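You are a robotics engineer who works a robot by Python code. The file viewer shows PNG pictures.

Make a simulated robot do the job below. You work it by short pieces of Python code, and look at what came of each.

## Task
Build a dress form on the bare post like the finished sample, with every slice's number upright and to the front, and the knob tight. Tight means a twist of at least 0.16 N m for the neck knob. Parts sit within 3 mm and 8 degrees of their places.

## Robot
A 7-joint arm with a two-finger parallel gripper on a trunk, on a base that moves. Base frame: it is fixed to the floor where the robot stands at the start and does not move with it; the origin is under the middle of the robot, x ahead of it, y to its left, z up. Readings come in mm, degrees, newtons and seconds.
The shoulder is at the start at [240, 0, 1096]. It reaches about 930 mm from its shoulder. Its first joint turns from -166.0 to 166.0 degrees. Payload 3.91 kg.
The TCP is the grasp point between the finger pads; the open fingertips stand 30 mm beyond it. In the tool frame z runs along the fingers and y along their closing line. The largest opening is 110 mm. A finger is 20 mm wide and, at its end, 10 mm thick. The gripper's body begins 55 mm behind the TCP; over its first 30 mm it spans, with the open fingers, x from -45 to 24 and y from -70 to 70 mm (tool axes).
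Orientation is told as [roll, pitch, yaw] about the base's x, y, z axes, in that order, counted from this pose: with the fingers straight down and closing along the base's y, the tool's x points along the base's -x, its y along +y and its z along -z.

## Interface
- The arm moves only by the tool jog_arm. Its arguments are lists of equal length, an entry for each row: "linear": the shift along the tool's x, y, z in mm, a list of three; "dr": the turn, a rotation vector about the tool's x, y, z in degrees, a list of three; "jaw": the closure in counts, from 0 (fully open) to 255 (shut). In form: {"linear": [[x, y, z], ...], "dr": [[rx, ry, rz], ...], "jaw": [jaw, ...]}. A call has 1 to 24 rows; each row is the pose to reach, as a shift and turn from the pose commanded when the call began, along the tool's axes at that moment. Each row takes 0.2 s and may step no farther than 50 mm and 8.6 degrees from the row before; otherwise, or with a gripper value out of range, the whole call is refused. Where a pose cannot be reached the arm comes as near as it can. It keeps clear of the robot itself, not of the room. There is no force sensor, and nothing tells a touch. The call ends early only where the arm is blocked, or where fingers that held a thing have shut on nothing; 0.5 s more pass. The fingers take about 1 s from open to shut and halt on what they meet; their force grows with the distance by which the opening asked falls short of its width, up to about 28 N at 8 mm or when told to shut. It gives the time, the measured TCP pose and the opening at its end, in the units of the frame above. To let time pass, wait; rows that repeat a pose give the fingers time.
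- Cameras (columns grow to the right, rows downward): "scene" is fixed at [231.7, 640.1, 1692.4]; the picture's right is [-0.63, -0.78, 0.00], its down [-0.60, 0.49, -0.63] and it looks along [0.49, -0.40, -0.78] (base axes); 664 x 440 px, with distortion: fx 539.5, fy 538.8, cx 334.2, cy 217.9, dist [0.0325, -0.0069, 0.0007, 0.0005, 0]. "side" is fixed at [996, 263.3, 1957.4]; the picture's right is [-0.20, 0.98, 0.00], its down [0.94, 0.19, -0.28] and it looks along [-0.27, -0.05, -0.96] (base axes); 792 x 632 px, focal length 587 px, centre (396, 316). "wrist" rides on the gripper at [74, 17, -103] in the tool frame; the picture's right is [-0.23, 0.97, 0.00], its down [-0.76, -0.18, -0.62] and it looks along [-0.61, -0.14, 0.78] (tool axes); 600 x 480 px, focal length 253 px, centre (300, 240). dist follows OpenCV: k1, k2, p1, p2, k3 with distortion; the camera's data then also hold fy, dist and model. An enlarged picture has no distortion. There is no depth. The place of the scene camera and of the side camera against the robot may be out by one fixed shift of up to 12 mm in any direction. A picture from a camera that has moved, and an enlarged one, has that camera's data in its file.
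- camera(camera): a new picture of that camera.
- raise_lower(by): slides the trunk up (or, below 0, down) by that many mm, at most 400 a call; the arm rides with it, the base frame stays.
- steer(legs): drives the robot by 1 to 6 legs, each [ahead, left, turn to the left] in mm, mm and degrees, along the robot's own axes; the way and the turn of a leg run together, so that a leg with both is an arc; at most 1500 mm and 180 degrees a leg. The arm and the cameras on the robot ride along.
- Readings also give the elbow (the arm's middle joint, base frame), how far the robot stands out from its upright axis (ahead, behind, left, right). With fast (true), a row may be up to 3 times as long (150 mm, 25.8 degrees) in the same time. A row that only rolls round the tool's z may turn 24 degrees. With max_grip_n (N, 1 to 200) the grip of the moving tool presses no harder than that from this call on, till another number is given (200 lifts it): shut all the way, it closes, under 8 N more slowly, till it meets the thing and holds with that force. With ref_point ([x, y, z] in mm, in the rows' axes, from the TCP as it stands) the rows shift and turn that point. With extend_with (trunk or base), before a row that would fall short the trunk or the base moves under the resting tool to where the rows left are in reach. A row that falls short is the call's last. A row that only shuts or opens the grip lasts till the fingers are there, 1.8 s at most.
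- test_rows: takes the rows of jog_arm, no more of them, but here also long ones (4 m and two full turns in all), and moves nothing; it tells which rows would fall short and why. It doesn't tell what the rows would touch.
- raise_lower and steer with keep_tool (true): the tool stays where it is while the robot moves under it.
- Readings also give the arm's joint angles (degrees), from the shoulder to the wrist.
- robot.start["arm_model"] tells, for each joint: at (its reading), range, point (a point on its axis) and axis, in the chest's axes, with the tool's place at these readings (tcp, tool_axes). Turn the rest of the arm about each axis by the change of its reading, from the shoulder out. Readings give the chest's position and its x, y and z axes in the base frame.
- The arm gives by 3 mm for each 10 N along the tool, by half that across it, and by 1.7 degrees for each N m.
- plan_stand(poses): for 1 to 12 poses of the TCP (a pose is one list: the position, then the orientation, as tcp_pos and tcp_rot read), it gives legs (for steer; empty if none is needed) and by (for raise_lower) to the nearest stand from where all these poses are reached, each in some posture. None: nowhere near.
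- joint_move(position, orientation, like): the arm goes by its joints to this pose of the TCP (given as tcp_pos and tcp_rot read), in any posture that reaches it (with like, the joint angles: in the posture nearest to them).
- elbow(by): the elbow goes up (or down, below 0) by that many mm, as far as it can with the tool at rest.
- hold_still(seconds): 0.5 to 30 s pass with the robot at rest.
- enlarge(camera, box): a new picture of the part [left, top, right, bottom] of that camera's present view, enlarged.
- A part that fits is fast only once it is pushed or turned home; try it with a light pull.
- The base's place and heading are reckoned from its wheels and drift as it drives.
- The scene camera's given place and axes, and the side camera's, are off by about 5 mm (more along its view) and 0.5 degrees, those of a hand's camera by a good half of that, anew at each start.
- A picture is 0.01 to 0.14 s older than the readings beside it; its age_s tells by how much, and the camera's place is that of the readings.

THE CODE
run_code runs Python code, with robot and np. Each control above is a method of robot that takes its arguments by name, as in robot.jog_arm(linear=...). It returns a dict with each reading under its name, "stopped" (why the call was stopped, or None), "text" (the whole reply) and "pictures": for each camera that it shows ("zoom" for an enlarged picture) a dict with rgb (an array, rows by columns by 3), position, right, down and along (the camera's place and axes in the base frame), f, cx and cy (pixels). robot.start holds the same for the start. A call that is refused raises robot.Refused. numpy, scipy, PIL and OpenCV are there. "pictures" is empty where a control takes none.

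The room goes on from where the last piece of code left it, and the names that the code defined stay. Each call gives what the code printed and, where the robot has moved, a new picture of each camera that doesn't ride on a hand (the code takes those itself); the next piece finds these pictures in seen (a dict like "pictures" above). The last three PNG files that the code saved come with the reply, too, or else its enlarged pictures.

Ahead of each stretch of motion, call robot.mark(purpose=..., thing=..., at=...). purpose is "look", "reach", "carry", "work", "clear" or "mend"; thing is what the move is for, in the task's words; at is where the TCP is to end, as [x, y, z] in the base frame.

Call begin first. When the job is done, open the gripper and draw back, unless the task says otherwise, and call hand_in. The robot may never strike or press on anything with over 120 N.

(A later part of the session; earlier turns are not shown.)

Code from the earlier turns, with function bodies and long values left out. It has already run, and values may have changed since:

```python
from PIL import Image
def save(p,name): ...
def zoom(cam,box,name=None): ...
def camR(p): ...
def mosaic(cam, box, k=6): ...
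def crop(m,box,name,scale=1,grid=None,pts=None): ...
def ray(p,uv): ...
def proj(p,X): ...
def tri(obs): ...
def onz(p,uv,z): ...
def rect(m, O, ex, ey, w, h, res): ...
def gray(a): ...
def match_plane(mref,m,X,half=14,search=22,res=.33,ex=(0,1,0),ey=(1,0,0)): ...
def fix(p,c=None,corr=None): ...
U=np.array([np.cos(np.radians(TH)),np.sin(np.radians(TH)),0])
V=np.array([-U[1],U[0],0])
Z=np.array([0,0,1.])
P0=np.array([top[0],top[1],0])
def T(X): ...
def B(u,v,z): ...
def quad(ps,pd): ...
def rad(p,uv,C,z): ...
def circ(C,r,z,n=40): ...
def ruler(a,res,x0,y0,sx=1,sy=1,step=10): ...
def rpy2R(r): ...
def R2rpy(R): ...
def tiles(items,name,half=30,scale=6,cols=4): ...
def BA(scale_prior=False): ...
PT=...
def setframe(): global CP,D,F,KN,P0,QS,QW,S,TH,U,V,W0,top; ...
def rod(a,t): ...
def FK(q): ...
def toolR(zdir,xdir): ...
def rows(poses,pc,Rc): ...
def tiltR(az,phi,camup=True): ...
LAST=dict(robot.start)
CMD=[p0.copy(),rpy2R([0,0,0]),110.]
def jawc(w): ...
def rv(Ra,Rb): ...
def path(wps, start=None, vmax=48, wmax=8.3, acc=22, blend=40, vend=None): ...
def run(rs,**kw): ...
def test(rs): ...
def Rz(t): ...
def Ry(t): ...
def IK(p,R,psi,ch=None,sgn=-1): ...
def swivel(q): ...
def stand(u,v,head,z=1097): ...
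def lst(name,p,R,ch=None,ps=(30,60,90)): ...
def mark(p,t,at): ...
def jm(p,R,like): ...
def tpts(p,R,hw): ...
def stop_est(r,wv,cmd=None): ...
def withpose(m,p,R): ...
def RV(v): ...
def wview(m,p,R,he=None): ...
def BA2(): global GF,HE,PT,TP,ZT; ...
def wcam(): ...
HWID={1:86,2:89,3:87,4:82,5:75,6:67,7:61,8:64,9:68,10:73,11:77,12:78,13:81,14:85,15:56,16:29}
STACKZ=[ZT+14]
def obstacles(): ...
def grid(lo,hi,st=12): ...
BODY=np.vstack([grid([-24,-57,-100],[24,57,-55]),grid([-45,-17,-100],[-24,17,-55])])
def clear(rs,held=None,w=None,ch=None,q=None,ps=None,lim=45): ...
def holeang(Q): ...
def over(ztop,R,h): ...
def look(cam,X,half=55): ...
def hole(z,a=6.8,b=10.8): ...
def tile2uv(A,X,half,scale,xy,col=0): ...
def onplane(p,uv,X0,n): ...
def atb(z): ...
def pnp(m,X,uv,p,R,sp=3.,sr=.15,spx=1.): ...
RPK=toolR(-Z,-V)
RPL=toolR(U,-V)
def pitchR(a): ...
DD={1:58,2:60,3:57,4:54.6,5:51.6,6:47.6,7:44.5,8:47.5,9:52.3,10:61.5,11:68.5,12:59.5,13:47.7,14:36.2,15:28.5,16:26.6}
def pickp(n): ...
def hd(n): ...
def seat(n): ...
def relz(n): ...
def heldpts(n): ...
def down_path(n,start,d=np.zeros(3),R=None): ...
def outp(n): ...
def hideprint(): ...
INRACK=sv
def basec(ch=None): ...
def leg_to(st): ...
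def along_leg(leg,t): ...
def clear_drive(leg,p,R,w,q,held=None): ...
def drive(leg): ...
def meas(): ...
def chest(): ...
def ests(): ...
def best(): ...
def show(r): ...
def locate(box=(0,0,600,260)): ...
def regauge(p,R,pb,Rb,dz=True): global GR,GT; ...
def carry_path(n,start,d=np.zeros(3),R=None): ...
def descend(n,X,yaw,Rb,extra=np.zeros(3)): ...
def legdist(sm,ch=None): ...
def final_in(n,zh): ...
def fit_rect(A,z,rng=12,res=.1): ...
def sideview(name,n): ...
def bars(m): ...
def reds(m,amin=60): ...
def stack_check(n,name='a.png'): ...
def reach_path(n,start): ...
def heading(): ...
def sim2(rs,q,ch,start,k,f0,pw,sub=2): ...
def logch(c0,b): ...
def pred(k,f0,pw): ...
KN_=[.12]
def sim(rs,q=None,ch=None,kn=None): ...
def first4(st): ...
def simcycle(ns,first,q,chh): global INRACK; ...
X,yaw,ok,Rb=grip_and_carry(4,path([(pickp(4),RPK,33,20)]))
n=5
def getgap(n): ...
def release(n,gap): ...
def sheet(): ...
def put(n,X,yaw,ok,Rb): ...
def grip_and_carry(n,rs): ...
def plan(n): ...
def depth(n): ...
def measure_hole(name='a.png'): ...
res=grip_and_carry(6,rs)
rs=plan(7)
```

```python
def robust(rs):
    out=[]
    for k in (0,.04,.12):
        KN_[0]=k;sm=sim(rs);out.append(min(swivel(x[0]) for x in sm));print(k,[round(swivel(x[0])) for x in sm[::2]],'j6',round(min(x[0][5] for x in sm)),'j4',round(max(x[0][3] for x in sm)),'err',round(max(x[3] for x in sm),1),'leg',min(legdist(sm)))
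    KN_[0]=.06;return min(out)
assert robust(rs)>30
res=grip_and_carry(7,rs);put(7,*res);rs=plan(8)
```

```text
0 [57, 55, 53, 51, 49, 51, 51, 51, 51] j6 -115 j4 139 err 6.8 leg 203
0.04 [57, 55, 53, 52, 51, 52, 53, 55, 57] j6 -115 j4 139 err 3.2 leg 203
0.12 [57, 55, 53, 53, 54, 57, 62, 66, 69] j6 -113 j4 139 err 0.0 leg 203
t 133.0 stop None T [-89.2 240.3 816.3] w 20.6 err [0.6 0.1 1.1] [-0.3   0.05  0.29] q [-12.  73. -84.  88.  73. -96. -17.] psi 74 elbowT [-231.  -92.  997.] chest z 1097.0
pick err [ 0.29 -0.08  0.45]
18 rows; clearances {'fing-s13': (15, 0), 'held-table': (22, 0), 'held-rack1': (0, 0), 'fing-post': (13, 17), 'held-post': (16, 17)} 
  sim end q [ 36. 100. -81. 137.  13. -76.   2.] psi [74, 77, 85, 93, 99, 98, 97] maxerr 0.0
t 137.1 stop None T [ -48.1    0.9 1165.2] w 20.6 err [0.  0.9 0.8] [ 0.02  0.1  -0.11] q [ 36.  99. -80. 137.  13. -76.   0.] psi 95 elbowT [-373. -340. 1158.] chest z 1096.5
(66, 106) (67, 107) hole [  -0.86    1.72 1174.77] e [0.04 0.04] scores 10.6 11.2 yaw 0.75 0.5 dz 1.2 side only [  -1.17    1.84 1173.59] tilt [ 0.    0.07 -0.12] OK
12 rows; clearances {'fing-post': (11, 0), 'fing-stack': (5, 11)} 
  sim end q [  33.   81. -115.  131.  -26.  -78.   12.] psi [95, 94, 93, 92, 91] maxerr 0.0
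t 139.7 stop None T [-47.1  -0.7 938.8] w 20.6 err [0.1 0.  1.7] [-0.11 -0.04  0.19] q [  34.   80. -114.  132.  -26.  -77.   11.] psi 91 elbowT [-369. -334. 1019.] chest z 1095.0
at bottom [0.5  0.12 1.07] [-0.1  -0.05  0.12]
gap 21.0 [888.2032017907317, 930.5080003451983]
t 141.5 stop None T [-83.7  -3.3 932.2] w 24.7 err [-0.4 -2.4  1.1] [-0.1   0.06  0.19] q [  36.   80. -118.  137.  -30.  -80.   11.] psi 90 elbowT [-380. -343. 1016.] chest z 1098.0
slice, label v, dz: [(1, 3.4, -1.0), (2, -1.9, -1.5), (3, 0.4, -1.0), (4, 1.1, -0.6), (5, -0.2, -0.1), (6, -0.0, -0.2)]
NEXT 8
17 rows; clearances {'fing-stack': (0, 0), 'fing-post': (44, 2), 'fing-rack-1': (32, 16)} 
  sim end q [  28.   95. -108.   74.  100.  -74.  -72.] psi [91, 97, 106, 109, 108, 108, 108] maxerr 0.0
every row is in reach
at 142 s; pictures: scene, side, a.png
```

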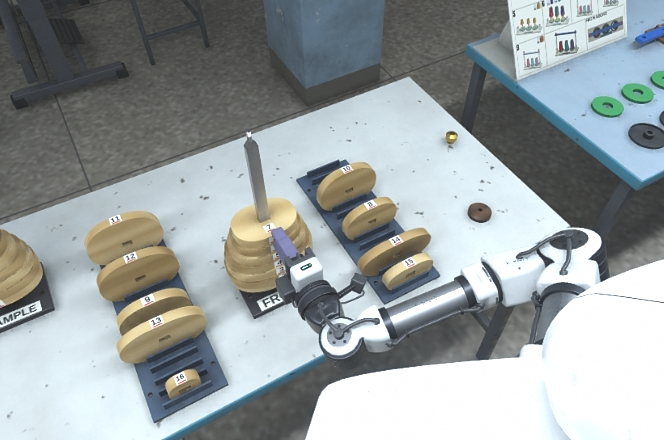

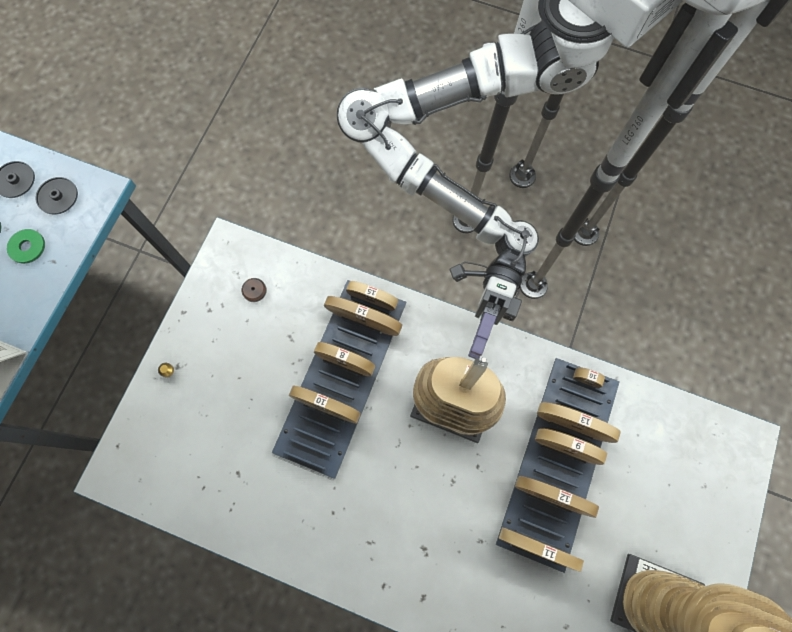

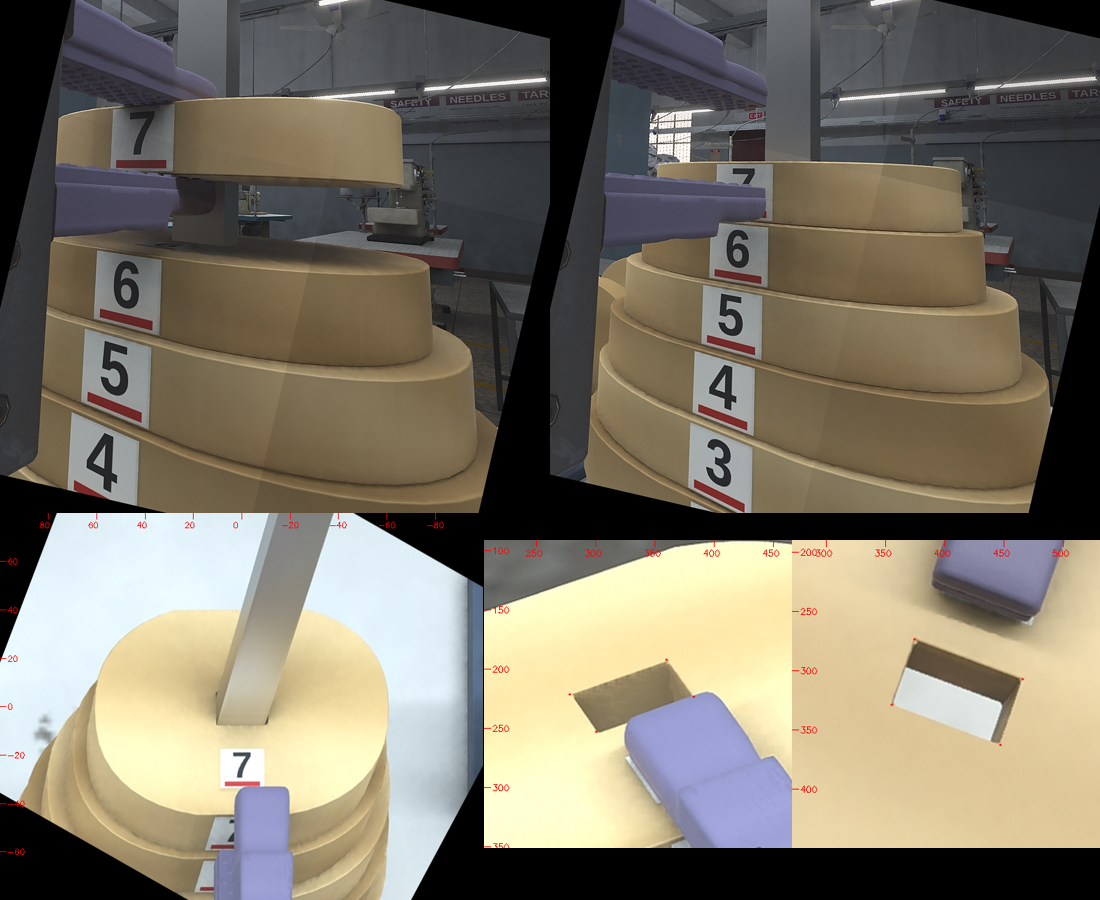

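```python
res=grip_and_carry(8,rs);put(8,*res);rs=plan(9);robust(rs)
```

```text
t 146.0 stop None T [  11.8 -240.7  817.6] w 20.7 err [ 1.4 -1.   0.4] [-0.21 -0.06  0.19] q [  28.   94. -107.   74.   99.  -74.  -72.] psi 107 elbowT [-332. -314. 1115.] chest z 1096.4
pick err [ 0.41 -0.64  0.36]
18 rows; clearances {'held-table': (22, 0), 'held-rack-1': (0, 0), 'fing-post': (13, 17), 'held-post': (16, 17)} 
  sim end q [ 35.  97. -80. 137.  13. -77.  -2.] psi [107, 106, 105, 103, 95, 92, 93] maxerr 0.0
t 150.1 stop None T [ -46.7   -0.8 1165.5] w 20.7 err [ 1.2 -1.   1.1] [-0.12 -0.08 -0.01] q [ 35.  96. -79. 137.  13. -77.  -4.] psi 91 elbowT [-368. -341. 1138.] chest z 1094.5
(66, 106) (67, 107) hole [  -0.01   -0.21 1174.93] e [0.01 0.01] scores 10.5 11.1 yaw 1.0 0.5 dz 0.9 side only [  -0.25   -0.15 1174.04] tilt [-0.06 -0.   -0.02] OK
12 rows; clearances {'fing-post': (12, 11), 'fing-stack': (4, 11)} 
  sim end q [  34.   80. -111.  133.  -24.  -77.    8.] psi [91, 91, 90, 88, 88] maxerr 0.0
t 153.4 stop None T [-47.5  -0.3 959. ] w 20.7 err [ 0.4 -0.9  1.1] [-0.13  0.02  0.39] q [  35.   79. -111.  133.  -24.  -76.    7.] psi 88 elbowT [-370. -337. 1015.] chest z 1095.0
at bottom [ 0.2  -0.73  0.55] [-0.13  0.07  0.31]
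gap 19.6 [910.4875508691572, 950.8362449043067]
t 155.2 stop None T [-85.8  -0.4 955.8] w 24.7 err [-1.4 -0.6  3. ] [-0.12  0.12 -0.11] q [  37.   79. -114.  139.  -27.  -80.    7.] psi 87 elbowT [-382. -341. 1014.] chest z 1094.9
slice, label v, dz: [(2, -2.0, -1.6), (3, 0.3, -1.0), (4, 1.0, -0.7), (5, -0.2, -0.2), (6, -0.1, -0.4), (7, -0.1, -0.4), (8, -5.9, -0.7)]
NEXT 9
17 rows; clearances {'fing-stack': (0, 0), 'fing-post': (45, 2), 'fing-s13': (8, 16), 'fing-rack1': (36, 16), 'fore-stack': (39, 16)} 
  sim end q [-21.  78. -82.  62.  75. -92. -34.] psi [87, 84, 81, 77, 77, 77, 77] maxerr 0.0
every row is in reach
0 [87, 85, 83, 81, 78, 76, 75, 75, 75] j6 -98 j4 141 err 0.0 leg 205
0.04 [87, 85, 83, 81, 78, 76, 76, 76, 76] j6 -97 j4 141 err 0.0 leg 205
0.12 [87, 85, 83, 81, 79, 77, 77, 78, 78] j6 -97 j4 141 err 0.0 leg 205
at 155 s; pictures: scene, side, a.png
```

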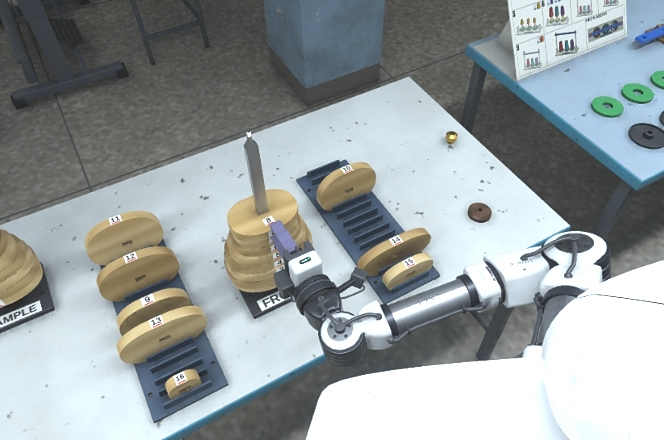

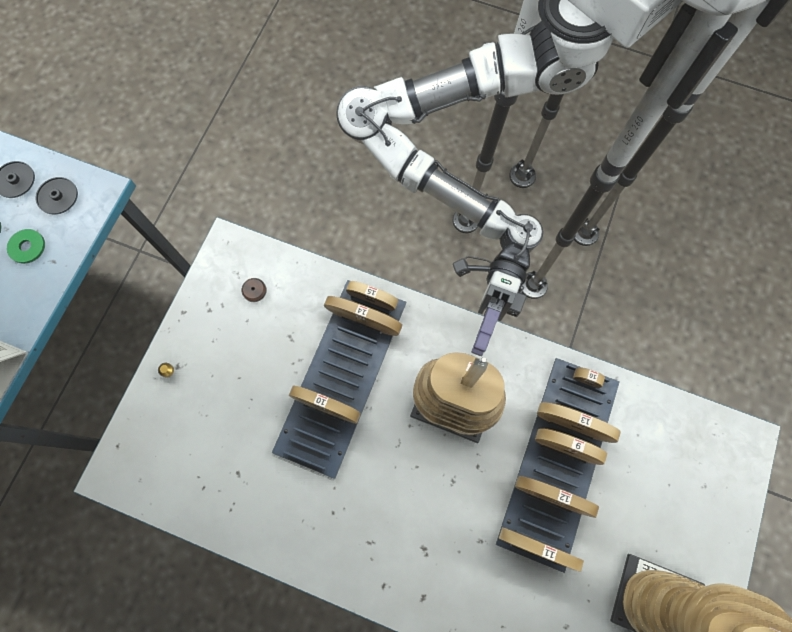

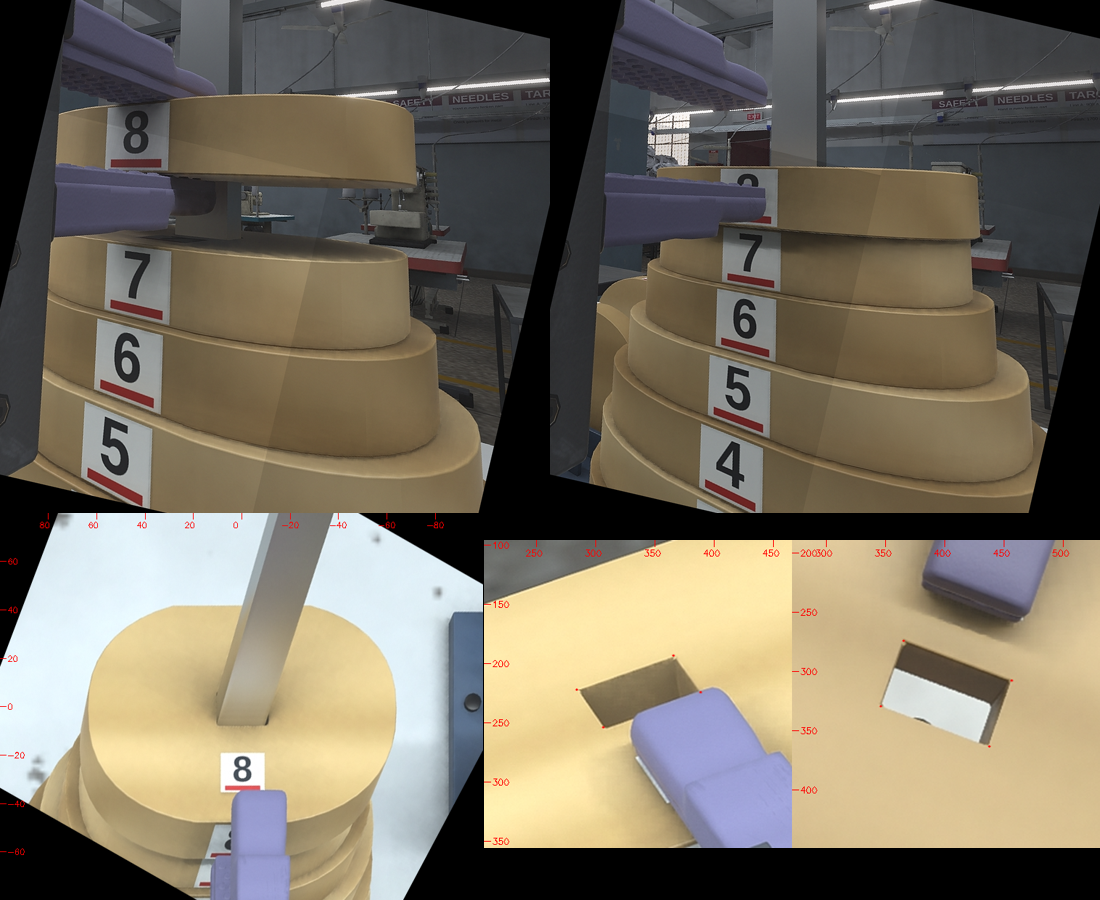

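```python
res=grip_and_carry(9,rs);put(9,*res);rs=plan(10)
```

```text
t 159.7 stop None T [ 11.2 241.5 823.2] w 20.9 err [1.2 1.3 2.5] [-0.21 -0.06 -0.01] q [-22.  77. -80.  62.  74. -93. -34.] psi 75 elbowT [-217.  -37. 1024.] chest z 1095.8
pick err [-0.13  0.9   1.43]
18 rows; clearances {'fing-s13': (19, 0), 'held-table': (22, 0), 'held-rack1': (0, 0), 'fing-post': (14, 17), 'held-post': (16, 17)} 
  sim end q [ 35.  98. -80. 137.  13. -76.  -1.] psi [75, 76, 83, 90, 96, 95, 93] maxerr 0.0
t 163.7 stop None T [ -48.7    0.7 1166.8] w 20.8 err [-0.3  0.8  2.4] [-0.03  0.41 -0.02] q [ 35.  96. -79. 137.  13. -77.  -3.] psi 92 elbowT [-370. -342. 1143.] chest z 1095.5
(67, 107) (67, 107) hole [   1.31   -0.11 1175.14] e [0.07 0.07] scores 15.0 12.7 yaw 0.5 0.5 dz 0.5 side only [   1.15   -0.14 1174.62] tilt [-0.01  0.42  0.06] OK
11 rows; clearances {'fing-post': (13, 0), 'fing-stack': (4, 10)} 
  sim end q [  34.   82. -108.  135.  -21.  -77.    7.] psi [92, 91, 90, 89, 89] maxerr 0.0
t 166.3 stop None T [-50.5   1.4 979.9] w 20.8 err [-0.8  1.1  1.4] [ 0.04 -0.06 -0.01] q [  34.   81. -108.  135.  -21.  -78.    6.] psi 89 elbowT [-370. -337. 1028.] chest z 1096.1
at bottom [-0.73  0.5   0.62] [ 0.04  0.02 -0.08]
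gap 19.9 [930.3697690080655, 971.4862995709868]
t 168.3 stop None T [-92.1   0.  975.4] w 24.7 err [-1.6 -0.1  2.2] [ 0.06  0.03 -0.01] q [  37.   81. -112.  141.  -24.  -82.    6.] psi 88 elbowT [-385. -343. 1029.] chest z 1096.2
slice, label v, dz: [(3, 0.3, -1.2), (4, 1.0, -0.8), (5, -0.2, -0.2), (6, -0.1, -0.4), (7, -0.2, -0.4), (8, -0.1, -0.4)]
NEXT 10
18 rows; clearances {'fing-stack': (0, 0), 'body-stack': (39, 8)} 
  sim end q [   5.   88. -100.   31.   97.  -83.  -90.] psi [89, 94, 100, 100, 99, 99, 99] maxerr 0.0
every row is in reach
at 168 s; pictures: scene, side, a.png
```

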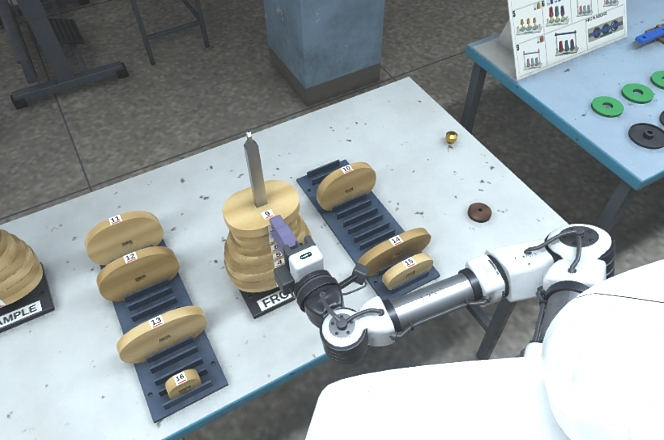

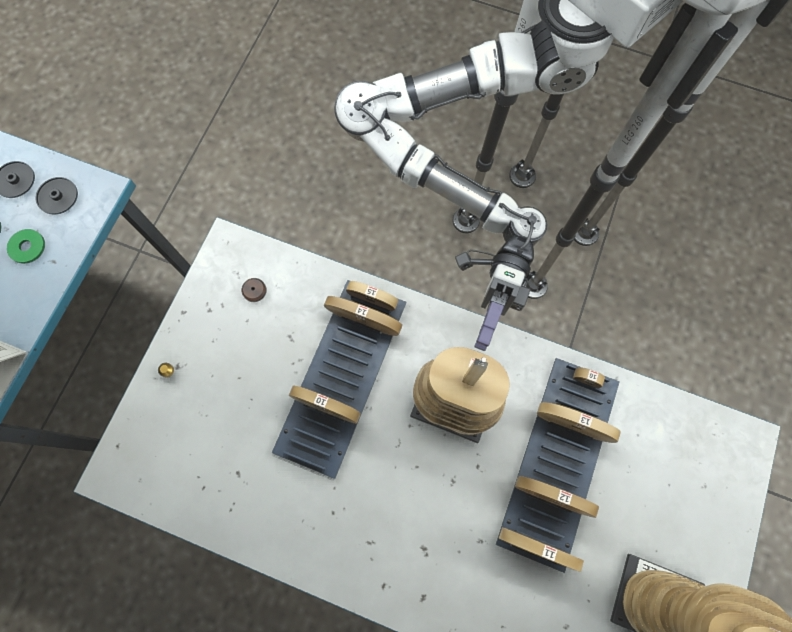

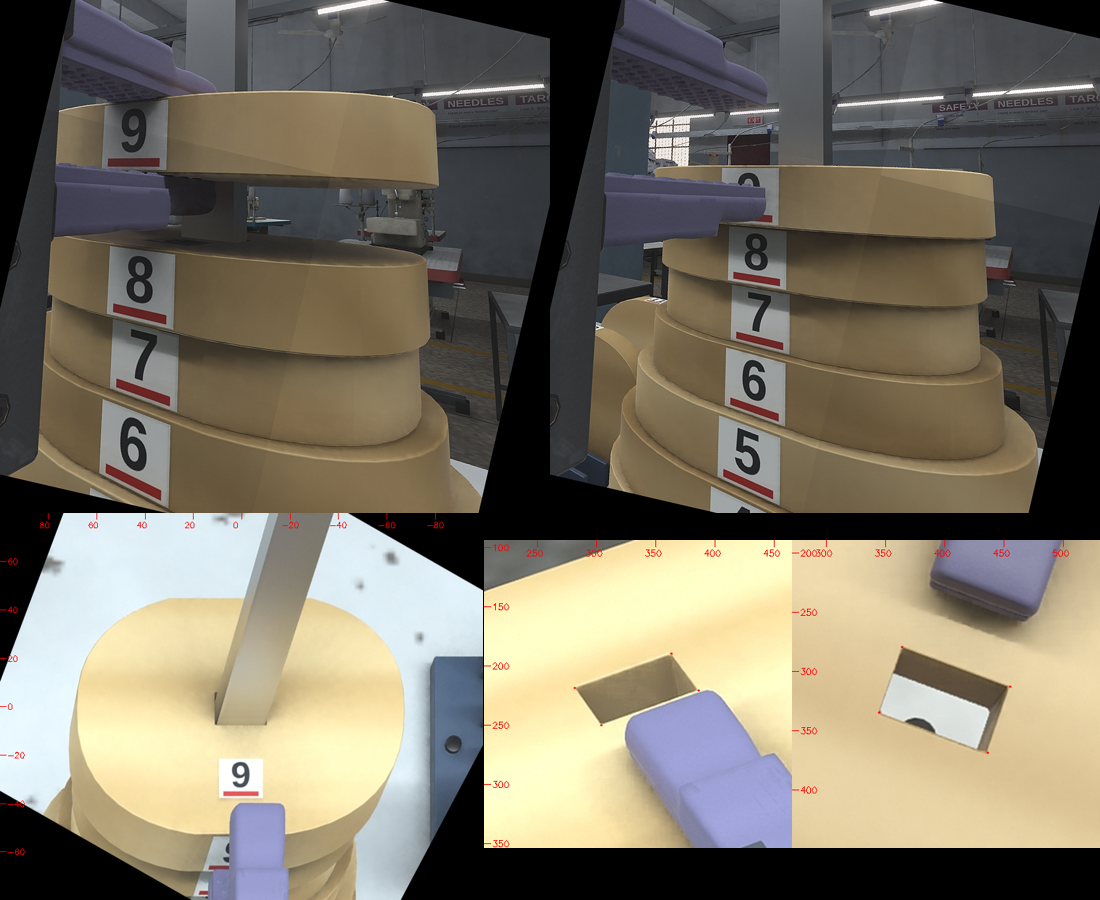

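```python
def reach_path(n,start):
    t=T(pickp(n));sg=np.sign(t[1]);s0=T(start[0]);zs=t[2]+depth(n)+28
    zh=max([zs+10]+[T(PT['r%d'%k])[2]+60 for k in INRACK if T(PT['r%d'%k])[1]*sg>0 and T(PT['r%d'%k])[0]<t[0]+60])
    return path([(B(s0[0]-6,sg*85,s0[2]+10),pitchR(42),33),(B(min(t[0],.3*t[0]-50),sg*215,max(zh+20,(s0[2]+zh)/2)),pitchR(78),33)]+final_in(n,zh),start=start,blend=24)
def stack_dist(rs,ntop):
    # true elliptical outline distance of the fingers to the top slices
    out=[]
    for p,R,wd in rs:
        f=np.vstack([grid([-10,wd/2,2],[10,wd/2+10,30],5),grid([-10,wd/2,-70],[10,wd/2+15,2],7)]);X=T(p+np.vstack([f,f*[1,-1,1],BODY])@R.T);d=1e9
        for k in range(max(1,ntop-4),ntop+1):
            a=np.linspace(0,np.pi,80);E=np.c_[-DD[k]*np.sin(a)**.75,HWID[k]*np.sign(np.cos(a))*np.abs(np.cos(a))**.8]
            dh=np.linalg.norm(X[:,None,:2]-E[None],axis=2).min(1);ins=(np.abs(X[:,0])/DD[k])**2.6+(np.abs(X[:,1])/HWID[k])**2.5<1;dh[ins]=0
            dz=np.maximum(0,np.maximum(seat(k)-X[:,2],X[:,2]-seat(k)-21));d=min(d,np.hypot(dh,dz).min())
        out.append(round(d))
    return out
rs=plan(10);sd_=stack_dist([tuple(CMD)]+rs[:8],9);print(sd_);assert min(sd_)>=5
res=grip_and_carry(10,rs);put(10,*res)
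```

```text
NEXT 10
18 rows; clearances {'fing-stack': (0, 0)} 
  sim end q [   5.   89. -103.   31.  101.  -82.  -90.] psi [89, 95, 103, 105, 103, 103, 103] maxerr 0.0
every row is in reach
[8, 9, 13, 15, 17, 23, 30, 44, 69]
t 173.0 stop None T [ 110.1 -240.   834.7] w 20.8 err [-0.1 -0.1  2.9] [ 0.1  -0.02  0.09] q [   6.   88. -101.   33.   98.  -83.  -90.] psi 100 elbowT [-248. -210. 1079.] chest z 1096.2
pick err [-0.63  0.22  2.24]
18 rows; clearances {'held-table': (22, 0), 'held-rack-1': (0, 0), 'fing-post': (21, 17), 'held-post': (16, 17)} 
  sim end q [ 36.  97. -79. 138.  13. -77.  -2.] psi [100, 100, 100, 101, 94, 91, 93] maxerr 0.0
t 177.2 stop None T [ -56.7   -1.4 1166.5] w 20.8 err [-0.5 -1.3  2.1] [-0.21 -0.06 -0.11] q [ 36.  95. -79. 138.  13. -78.  -4.] psi 91 elbowT [-372. -344. 1135.] chest z 1097.3
(67, 107) (67, 107) hole [   2.25   -0.66 1174.58] e [0.07 0.07] scores 14.8 10.4 yaw -0.25 -0.75 dz 0.1 side only [   2.24   -0.58 1174.48] tilt [-0.17  0.01 -0.16] OK
10 rows; clearances {'fing-post': (23, 9), 'fing-stack': (5, 9)} 
  sim end q [  36.   82. -106.  138.  -18.  -77.    5.] psi [91, 90, 89, 88, 88] maxerr 0.0
t 179.4 stop None T [ -59.4   -1.2 1000.5] w 20.8 err [-0.8 -0.9  0.2] [-0.2   0.02 -0.01] q [  36.   82. -105.  138.  -17.  -77.    4.] psi 88 elbowT [-378. -344. 1035.] chest z 1094.3
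at bottom [0.48 0.06 0.49] [-0.16  0.11 -0.07]
gap 21.1 [950.270552211013, 993.1383943974014]
t 181.3 stop None T [-100.4   -0.8  996.9] w 24.8 err [-0.8 -0.5  2.6] [-0.28  0.13 -0.21] q [  39.   81. -108.  144.  -20.  -81.    4.] psi 87 elbowT [-391. -353. 1031.] chest z 1096.2
slice, label v, dz: [(3, 2.3, -0.6), (4, 1.6, -0.3), (5, 0.4, 0.4), (6, 0.6, 0.1), (7, 0.6, 0.1), (8, 0.7, -0.0), (9, 1.4, -0.1)]
at 181 s; pictures: scene, side, a.png
```

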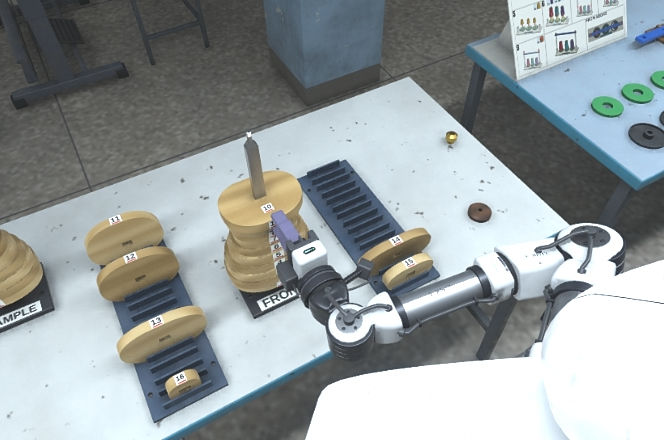

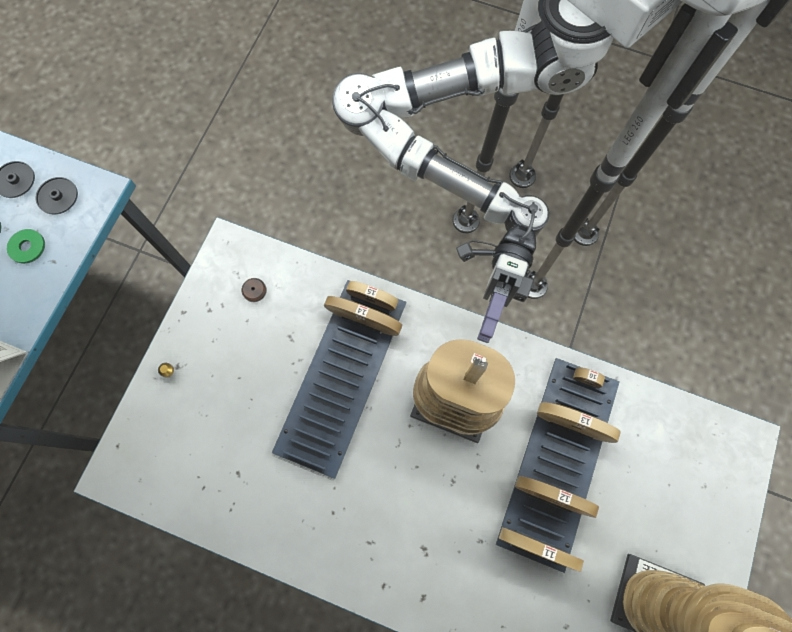

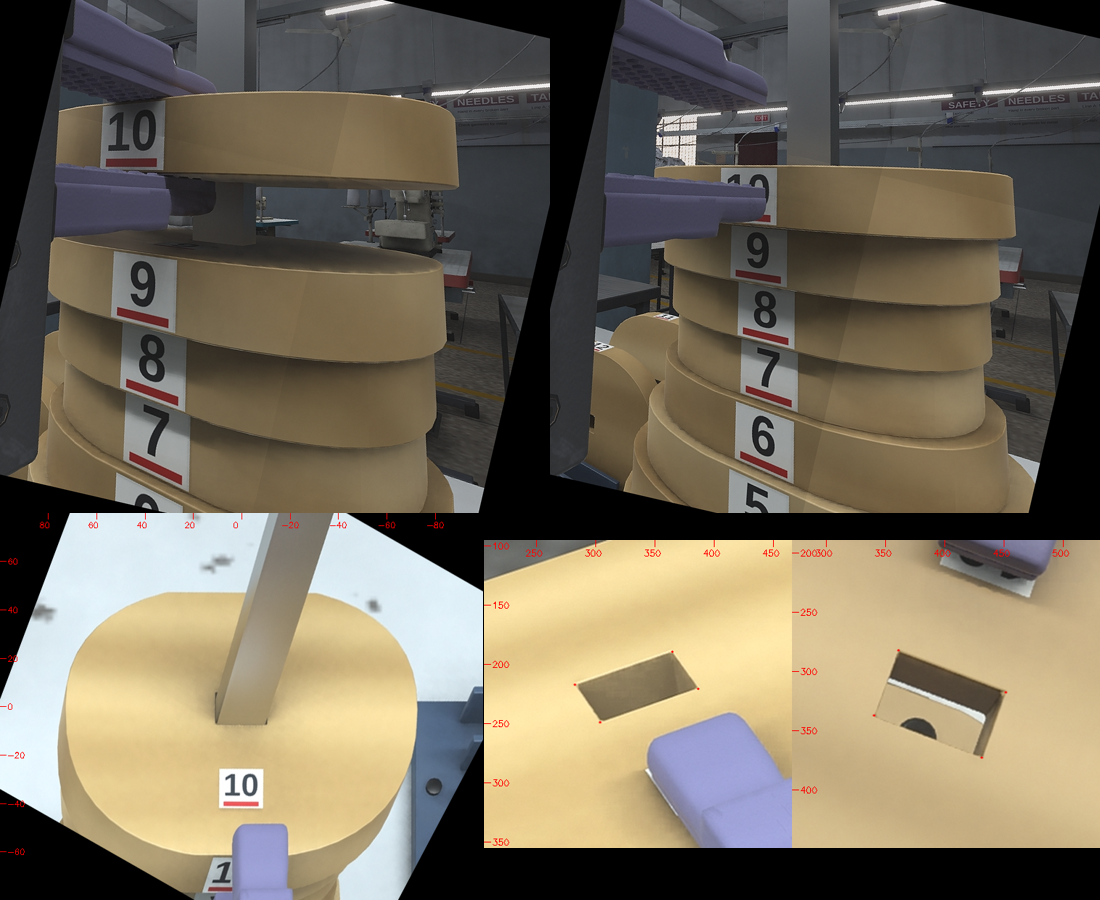

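```python
ST=stand(-493,222,-50);leg=leg_to(ST);print(leg)
s0=T(CMD[0]);Rtr=RV([0,0,-leg[2]])@RPK
rsA=path([(B(s0[0]-10,65,s0[2]),pitchR(42),33),(B(-125,125,945),Rtr,33)],blend=30)
clear(rsA);print(test(rsA),stack_dist(rsA,10));robust(rsA);q=sim(rsA)[-1][0]
import io,contextlib
def quiet(fn,*a,**k):
    b=io.StringIO()
    with contextlib.redirect_stdout(b): fn(*a,**k)
    return b.getvalue()
print('\n'.join(l for l in quiet(clear_drive,leg,rsA[-1][0],Rtr,33,q).split('\n') if 'sim end' not in l))
f,_=along_leg(leg,1)
simcycle(range(11,17),path(final_in(11,915),start=[f(rsA[-1][0]),RPK,33],blend=22),q,ST)
```

```text
[-80, 327, -14.3]
13 rows; clearances {'fing-stack': (4, 5), 'body-stack': (27, 11)} 
  sim end q [   6.   86.  -79.  108.   89. -102.  -29.] psi [87, 84, 81, 79, 80, 80] maxerr 0.0
every row is in reach [11, 14, 14, 15, 16, 20, 28, 37, 50, 60, 56, 57, 59]
0 [87, 85, 83, 81, 79, 77, 76] j6 -105 j4 145 err 0.0 leg 205
0.04 [87, 85, 83, 81, 79, 79, 79] j6 -103 j4 145 err 0.0 leg 205
0.12 [87, 85, 83, 81, 80, 81, 83] j6 -100 j4 145 err 0.0 leg 205
0.0 tcp [-125.  125.  945.] base [-788.   60.    0.] 1 rows; clearances {'body-stack': (27, 0), 'fing-stack': (43, 0), 'cam-stack': (66, 0), 'wrist-stack': (61, 0)} 
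0.2 tcp [-107.  157.  945.] base [-772.  126.    0.] 1 rows; clearances {'body-stack': (52, 0), 'fing-stack': (65, 0), 'cam-stack': (57, 0), 'wrist-stack': (68, 0)} 
0.4 tcp [-87. 189. 945.] base [-753.  190.    0.] 1 rows; clearances {'body-stack': (78, 0), 'cam-stack': (52, 0), 'wrist-stack': (85, 0)} 
0.6 tcp [-65. 219. 945.] base [-730.  254.    0.] 1 rows; clearances {'cam-stack': (59, 0)} 
0.8 tcp [-42. 248. 945.] base [-705.  316.    0.] 1 rows; clearances {'cam-stack': (78, 0)} 
1.0 tcp [-18. 276. 945.] base [-676.  377.    0.] 1 rows; clearances {} 

--- slice 11
11 rows; clearances {} 
  sim end q [-23.  84. -86.  37.  84. -88. -70.] psi [81, 84, 85, 85, 85] maxerr 0.0
14 rows; clearances {'held-post': (16, 13), 'fing-post': (28, 13)} 
  sim end q [ 69.  76. -71. 138.  42. -35. -43.] psi [85, 86, 86, 76, 69, 70] maxerr 0.0
  j4max [104, 143, 143] end [ 87.  62. -97. 143.  28. -22. -53.] leg 143
--- slice 12
18 rows; clearances {'fing-stack': (10, 0), 'fore-stack': (25, 17)} 
  sim end q [  -4.   92. -101.   77.   94.  -79.  -50.] psi [67, 82, 96, 102, 100, 100, 100] maxerr 15.2
14 rows; clearances {'fing-post': (19, 13), 'held-post': (16, 13)} 
  sim end q [ 70.  86. -76. 137.  31. -29. -26.] psi [101, 103, 100, 89, 82, 81] maxerr 0.0
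  j4max [147, 142, 143] end [ 84.  72. -96. 143.  16. -21. -33.] leg 146
--- slice 13
17 rows; clearances {'fing-stack': (10, 0), 'cam-stack': (37, 10), 'fing-rack1': (39, 16), 'fore-stack': (39, 16)} 
  sim end q [  10.  103. -110.  112.   95.  -67.  -31.] psi [77, 100, 119, 116, 112, 112, 112] maxerr 11.8
14 rows; clearances {'fing-post': (13, 13), 'held-post': (16, 13)} 
  sim end q [ 69.  87. -76. 136.  30. -29. -24.] psi [112, 109, 102, 90, 82, 82] maxerr 0.0
  j4max [147, 141, 143] end [ 81.  74. -92. 143.  17. -23. -30.] leg 149
--- slice 14
17 rows; clearances {'fing-stack': (1, 0), 'fing-s15': (13, 16), 'fing-rack-1': (29, 16)} 
  sim end q [  38.  105. -125.   74.  -63.   62.   74.] psi [80, 119, 130, 130, 129, 128, 127] maxerr 119.9
14 rows; clearances {'held-stack': (40, 4), 'fing-post': (10, 13), 'held-post': (16, 13)} 
  sim end q [ 73. 124. -91. 136. -29. -29.  58.] psi [121, 111, 102, 109, 122, 122] maxerr 9.7
  j4max [142, 136, 142] end [ 76. 109. -99. 142. -34. -30.  43.] leg 154
--- slice 15
17 rows; clearances {'fing-stack': (0, 0), 'fing-rack-1': (18, 16)} 
  sim end q [  47.  104. -121.   82.  -70.   62.   76.] psi [113, 123, 122, 122, 123, 123, 123] maxerr 38.6
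14 rows; clearances {'fing-post': (8, 13), 'held-post': (16, 13)} 
  sim end q [ 72. 124. -91. 135. -29. -29.  58.] psi [117, 106, 98, 109, 122, 122] maxerr 10.9
  j4max [141, 135, 141] end [ 75. 111. -96. 141. -30. -30.  44.] leg 160
--- slice 16
17 rows; clearances {'fing-post': (35, 1), 'fing-stack': (0, 0), 'fing-rack1': (10, 16)} 
  sim end q [  15.  105. -115.  130.  -94.   61.  163.] psi [115, 121, 119, 121, 117, 116, 115] maxerr 186.6
14 rows; clearances {'fing-post': (8, 13), 'held-post': (16, 13), 'body-stack': (32, 13)} 
  sim end q [  66.   78.  -72.  135. -142.   35.  141.] psi [115, 110, 100, 83, 73, 72] maxerr 0.0
  j4max [144, 142, 139] end [  71.   71.  -77.  139. -143.   34.  135.] leg 107
at 181 s; pictures: scene, side
```

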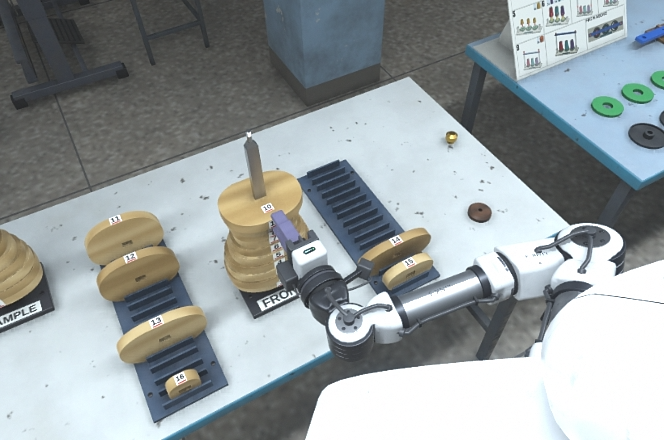

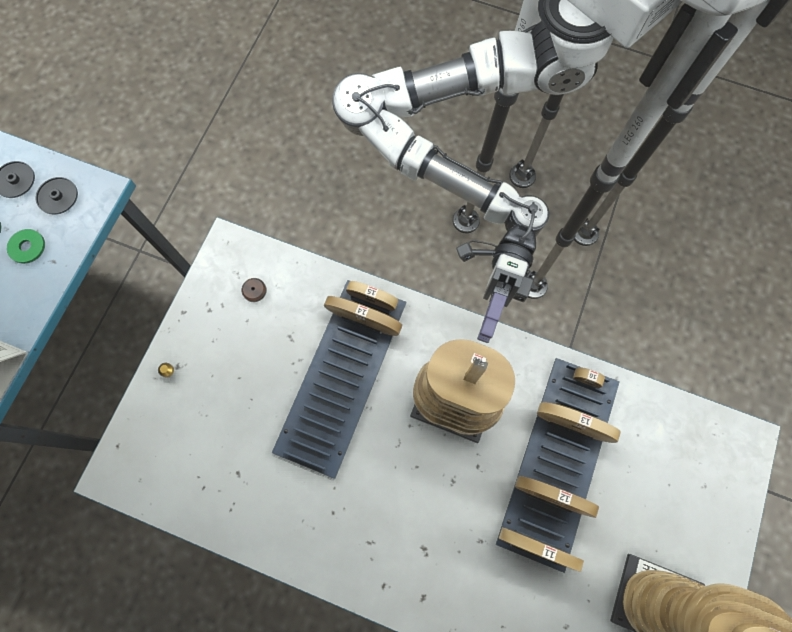

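```python
ST=stand(-487,178,heading());leg=leg_to(ST);print(leg)
rsA=path([(B(s0[0]-10,70,s0[2]),pitchR(42),33),(B(-130,140,945),RPK,33)],blend=30)
clear(rsA);print(test(rsA),stack_dist(rsA,10));q=sim(rsA)[-1][0]
print('\n'.join(l for l in quiet(clear_drive,leg,rsA[-1][0],RPK,33,q).split('\n') if 'sim end' not in l))
f,_=along_leg(leg,1)
INRACK.discard(11)
rs=path(final_in(11,915),start=[f(rsA[-1][0]),RPK,33],blend=22);clear(rs,ch=ST,q=q,lim=70);q=sim(rs,q,ST)[-1][0]
ST2=stand(-588,115,heading())
q=IK(pickp(12),RPK,85,ST2)[0]
txt=quiet(simcycle,range(12,17),[(pickp(12),RPK,33)],q,ST2);print(txt)
```

```text
[-21, 237, 0.0]
13 rows; clearances {'fing-stack': (5, 5), 'body-stack': (28, 11)} 
  sim end q [   4.   85.  -78.  108.   88. -103.  -13.] psi [87, 84, 80, 78, 78, 78] maxerr 0.0
every row is in reach [11, 14, 14, 15, 17, 22, 31, 41, 55, 66, 62, 62, 64]
0.0 tcp [-130.  140.  945.] base [-788.   60.    0.] 1 rows; clearances {'body-stack': (29, 0), 'fing-stack': (52, 0), 'cam-stack': (84, 0), 'wrist-stack': (70, 0)} 
0.2 tcp [-113.  184.  945.] base [-771.  105.    0.] 1 rows; clearances {'body-stack': (72, 0), 'fing-stack': (87, 0), 'cam-stack': (73, 0), 'wrist-stack': (89, 0)} 
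0.4 tcp [-96. 229. 945.] base [-754.  149.    0.] 1 rows; clearances {'cam-stack': (78, 0)} 
0.6 tcp [-79. 273. 945.] base [-737.  194.    0.] 1 rows; clearances {'elbow-stack': (87, 0)} 
0.8 tcp [-62. 318. 945.] base [-720.  238.    0.] 1 rows; clearances {'fore-stack': (85, 0), 'elbow-stack': (73, 0)} 
1.0 tcp [-45. 362. 945.] base [-703.  283.    0.] 1 rows; clearances {'fore-stack': (76, 0), 'elbow-post': (89, 0), 'elbow-stack': (60, 0)} 

12 rows; clearances {'elbow-stack': (37, 11), 'fore-stack': (42, 11), 'fing-s12': (57, 4), 'fing-rack1': (56, 11), 'body-s12': (67, 11)} 
  sim end q [-11.  84. -85.  39.  83. -88. -65.] psi [80, 82, 84, 84, 84] maxerr 0.0
--- slice 12
1 rows; clearances {} 
  sim end q [-20.  84. -86.  32.  84. -87. -64.] psi [85, 85] maxerr 0.0
14 rows; clearances {'fing-post': (19, 13), 'held-post': (16, 13)} 
  sim end q [ 59.  88. -77. 133.  17. -49. -14.] psi [86, 90, 93, 91, 84, 83] maxerr 0.0
  j4max [32, 133, 141] end [ 69.  72. -95. 141.  -5. -46. -15.] leg 179
--- slice 13
17 rows; clearances {'fing-stack': (10, 0), 'cam-stack': (37, 10), 'fore-stack': (31, 16), 'fing-rack1': (39, 16)} 
  sim end q [   5.   91. -101.   88.   91.  -79.  -33.] psi [77, 92, 100, 100, 98, 98, 98] maxerr 0.0
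14 rows; clearances {'fing-post': (13, 13), 'held-post': (16, 13)} 
  sim end q [ 59.  95. -80. 131.  14. -47.  -5.] psi [100, 104, 104, 99, 91, 90] maxerr 0.0
  j4max [143, 132, 140] end [ 67.  81. -94. 140.  -4. -48.  -6.] leg 182
--- slice 14
17 rows; clearances {'fing-stack': (1, 0), 'fing-s15': (13, 16), 'fing-rack-1': (29, 16)} 
  sim end q [  44.   98. -113.   74.  105.  -70.  -89.] psi [86, 112, 118, 112, 113, 113, 113] maxerr 7.2
14 rows; clearances {'held-stack': (40, 4), 'fing-post': (10, 13), 'held-post': (16, 13)} 
  sim end q [ 56.  82. -74. 131.  19. -51. -23.] psi [110, 104, 102, 86, 76, 76] maxerr 0.0
  j4max [140, 131, 139] end [ 64.  71. -85. 139.   7. -49. -24.] leg 176
--- slice 15
17 rows; clearances {'fing-stack': (0, 0), 'fing-rack-1': (18, 16)} 
  sim end q [  53.   95. -109.   85.   97.  -72.  -86.] psi [73, 93, 101, 103, 107, 107, 107] maxerr 0.0
14 rows; clearances {'fing-post': (8, 13), 'held-post': (16, 13)} 
  sim end q [ 54.  78. -72. 130.  20. -52. -28.] psi [103, 97, 93, 81, 72, 71] maxerr 0.0
  j4max [138, 130, 137] end [ 61.  70. -80. 137.  12. -51. -28.] leg 180
--- slice 16
17 rows; clearances {'fing-post': (35, 1), 'fing-stack': (0, 0), 'fing-rack1': (10, 16)} 
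  sim end q [ 14.  82. -99. 109.  80. -84. -19.] psi [70, 82, 88, 91, 89, 89, 89] maxerr 0.0
14 rows; clearances {'fing-post': (8, 13), 'held-post': (16, 13), 'body-stack': (32, 13)} 
  sim end q [ 57.  89. -78. 130.  16. -48. -13.] psi [91, 94, 96, 92, 85, 84] maxerr 0.0
  j4max [137, 130, 135] end [ 61.  84. -82. 135.  10. -49. -13.] leg 191
at 181 s; pictures: scene, side
```

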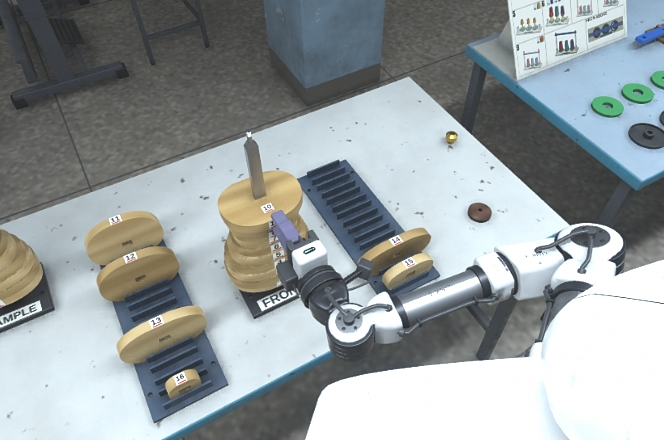

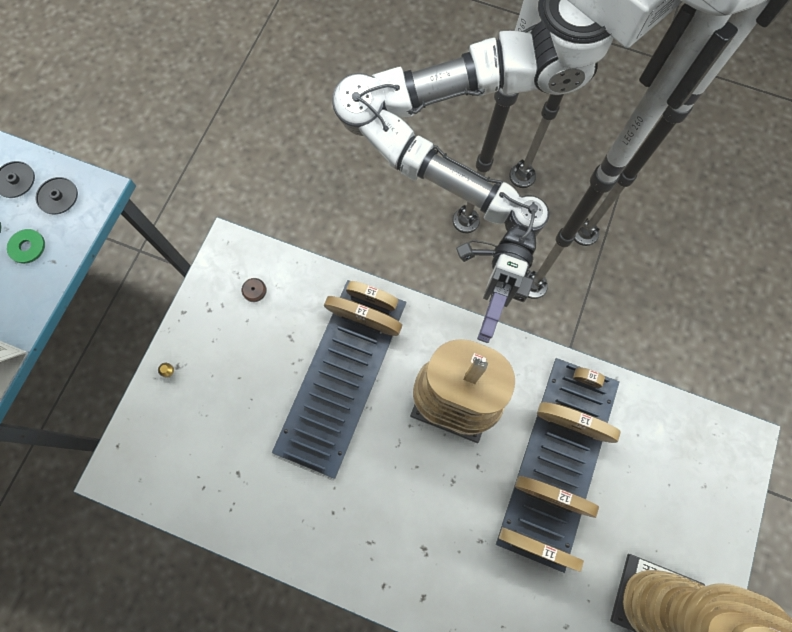

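```python
INRACK.add(11)
ST=stand(-488,195,heading());leg=leg_to(ST);print(leg)
rsA=path([(B(s0[0]-16,20,s0[2]-5),pitchR(42),33),(B(-165,45,945),RPK,33)],blend=30)
clear(rsA);tx=test(rsA);sd_=stack_dist(rsA,10);print(tx,sd_);q=sim(rsA)[-1][0]
print('\n'.join(l for l in quiet(clear_drive,leg,rsA[-1][0],RPK,33,q).split('\n') if 'sim end' not in l))
assert 'every row' in tx and min(sd_)>7
mark('reach','slice 11',pickp(11))
run(rsA);r=drive(leg)
_pnp=pnp
def pnp(m,X,uv,p,R,sp=3.,sr=.15,spx=1.): return _pnp(m,X,uv,p,R,sp,min(sr,.3),spx)
p,R,pb,Rb,m=locate();crop(m,[0,0,3600,1560],'a.png',scale=.25)
```

```text
[-30, 252, 0.0]
13 rows; clearances {'fing-stack': (6, 0), 'body-stack': (43, 12)} 
  sim end q [  21.   88.  -80.  120.   93. -100.  -17.] psi [87, 87, 85, 83, 83, 83] maxerr 0.0
every row is in reach [11, 15, 14, 14, 14, 16, 24, 34, 48, 58, 54, 50, 49]
0.0 tcp [-165.   45.  945.] base [-788.   60.    0.] 1 rows; clearances {'body-stack': (43, 0), 'fing-stack': (68, 0), 'wrist-stack': (83, 0)} 
0.2 tcp [-148.   93.  945.] base [-771.  108.    0.] 1 rows; clearances {'body-stack': (27, 0), 'fing-stack': (51, 0), 'wrist-stack': (70, 0)} 
0.4 tcp [-132.  141.  945.] base [-754.  156.    0.] 1 rows; clearances {'body-stack': (31, 0), 'fing-stack': (54, 0), 'cam-stack': (86, 0), 'wrist-stack': (71, 0)} 
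0.6 tcp [-115.  189.  945.] base [-738.  204.    0.] 1 rows; clearances {'body-stack': (76, 0), 'cam-stack': (75, 0)} 
0.8 tcp [-98. 237. 945.] base [-721.  252.    0.] 1 rows; clearances {'cam-stack': (84, 0)} 
1.0 tcp [-82. 285. 945.] base [-704.  300.    0.] 1 rows; clearances {} 

t 185.0 stop None T [-165.9   44.3  946.3] w 31.7 err [-1.  -0.6  1.3] [-0.33 -0.15  0.09] q [ 21.  89. -81. 120.  94. -98. -17.] psi 85 elbowT [-301. -285. 1099.] chest z 1098.4
t 187.6 stop None T [-84.  281.8 946.3] w 31.7 err [-1.4  0.6  1.6] [-0.27 -0.16  0.13] q [ 21.  89. -81. 120.  94. -98. -17.] psi 85 elbowT [-217.  -51. 1098.] chest z 1098.1
[159.5, 774.4, -36.0] shoulder [-489.41  190.6  1098.07]
3 labels, rms px 0.09 true-reading [ 1.13  1.23 -0.14] [-0.07  0.04  0.17]
at 188 s; pictures: scene, side, a.png
```

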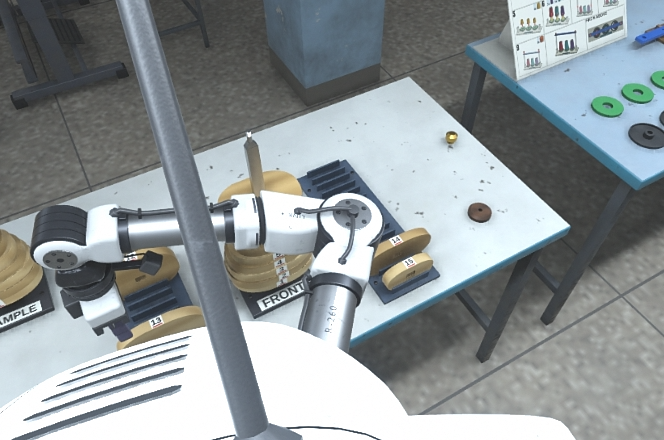

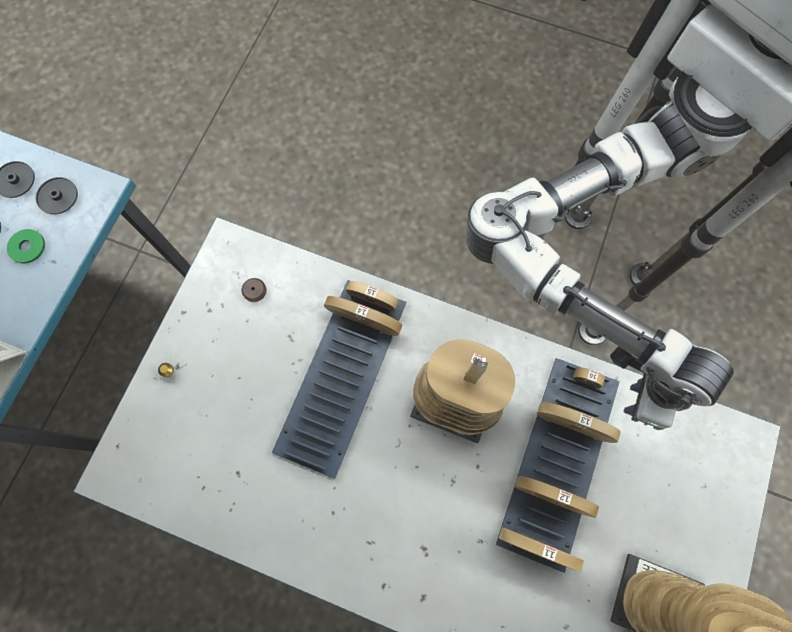

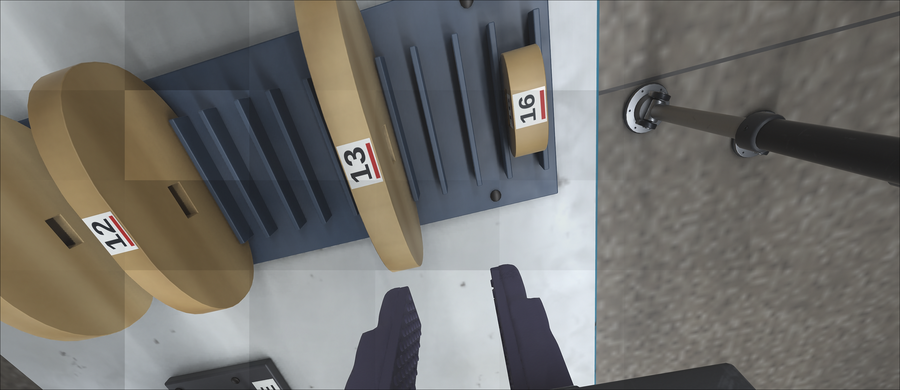

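```python
regauge(p,R,pb,Rb,dz=False);CMD[0]=(CMD[0]+2*p)/3
n=11;INRACK.discard(n);DD[10]=61.3
rs=path(final_in(11,925),blend=22);clear(rs)
lift=path([(pickp(n)+30*Z,RPK,0,25),(pickp(n)+110*Z,RPK,0),(B(170,268,1090),pitchR(50),0)],start=[pickp(n),RPK,0],blend=42)
clear(lift,heldpts(n),21,q=sim(rs)[-1][0]);tx=test(rs+lift);assert 'every row' in tx,tx
mark('reach','slice 11',pickp(n))
r=run(rs+[(pickp(n),RPK,0)]);assert 19<r['gripper_width']<22.5
pb,Rb=best();print('pick err',(pb-CMD[0])@np.c_[U,V,Z]);assert np.linalg.norm(pb-CMD[0])<3.5
mark('carry','slice 11',B(-hd(n),0,relz(n)))
run(lift)
ST2=stand(-586,118,heading());leg=leg_to(ST2);print(leg)
print('\n'.join(l for l in quiet(clear_drive,leg,CMD[0],CMD[1],21,LAST['joint angles'],heldpts(n)).split('\n') if 'sim end' not in l))
```

```text
13 rows; clearances {'elbow-stack': (44, 12)} 
  sim end q [-10.  85. -89.  39.  86. -87. -66.] psi [85, 86, 87, 87, 87, 87] maxerr 0.0
9 rows; clearances {'held-table': (23, 0), 'held-rack1': (0, 0)} 
  sim end q [ 13. 102. -80.  92.  70. -76. -34.] psi [87, 87, 91, 92] maxerr 0.0
t 191.3 stop None T [211.  241.9 843.2] w 20.8 err [1.  1.6 2.6] [-0.33 -0.15  0.25] q [-10.  84. -86.  40.  83. -88. -66.] psi 84 elbowT [-132.  132. 1062.] chest z 1097.8
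pick err [0.1  1.06 1.68]
t 193.7 stop None T [ 169.8  270.5 1089.7] w 20.8 err [ 0.2  2.5 -0.3] [-0.15  0.33  0.35] q [ 13. 101. -79.  92.  69. -78. -35.] psi 90 elbowT [-191.    2. 1173.] chest z 1096.9
[-56, -109, 0.0]
0.0 tcp [ 170.  268. 1090.] base [-704.  296.    0.] 1 rows; clearances {'body-sample': (85, 0), 'held-sample': (49, 0)} 
0.2 tcp [ 150.  253. 1090.] base [-723.  282.    0.] 1 rows; clearances {'held-sample': (64, 0)} 
0.4 tcp [ 131.  239. 1090.] base [-743.  267.    0.] 1 rows; clearances {'held-sample': (79, 0)} 
0.6 tcp [ 111.  224. 1090.] base [-762.  252.    0.] 1 rows; clearances {} 
0.8 tcp [  92.  209. 1090.] base [-782.  237.    0.] 1 rows; clearances {'held-stack': (83, 0)} 
1.0 tcp [  72.  194. 1090.] base [-802.  223.    0.] 1 rows; clearances {'cam-post': (82, 0), 'held-stack': (64, 0)}
at 194 s; pictures: scene, side
```

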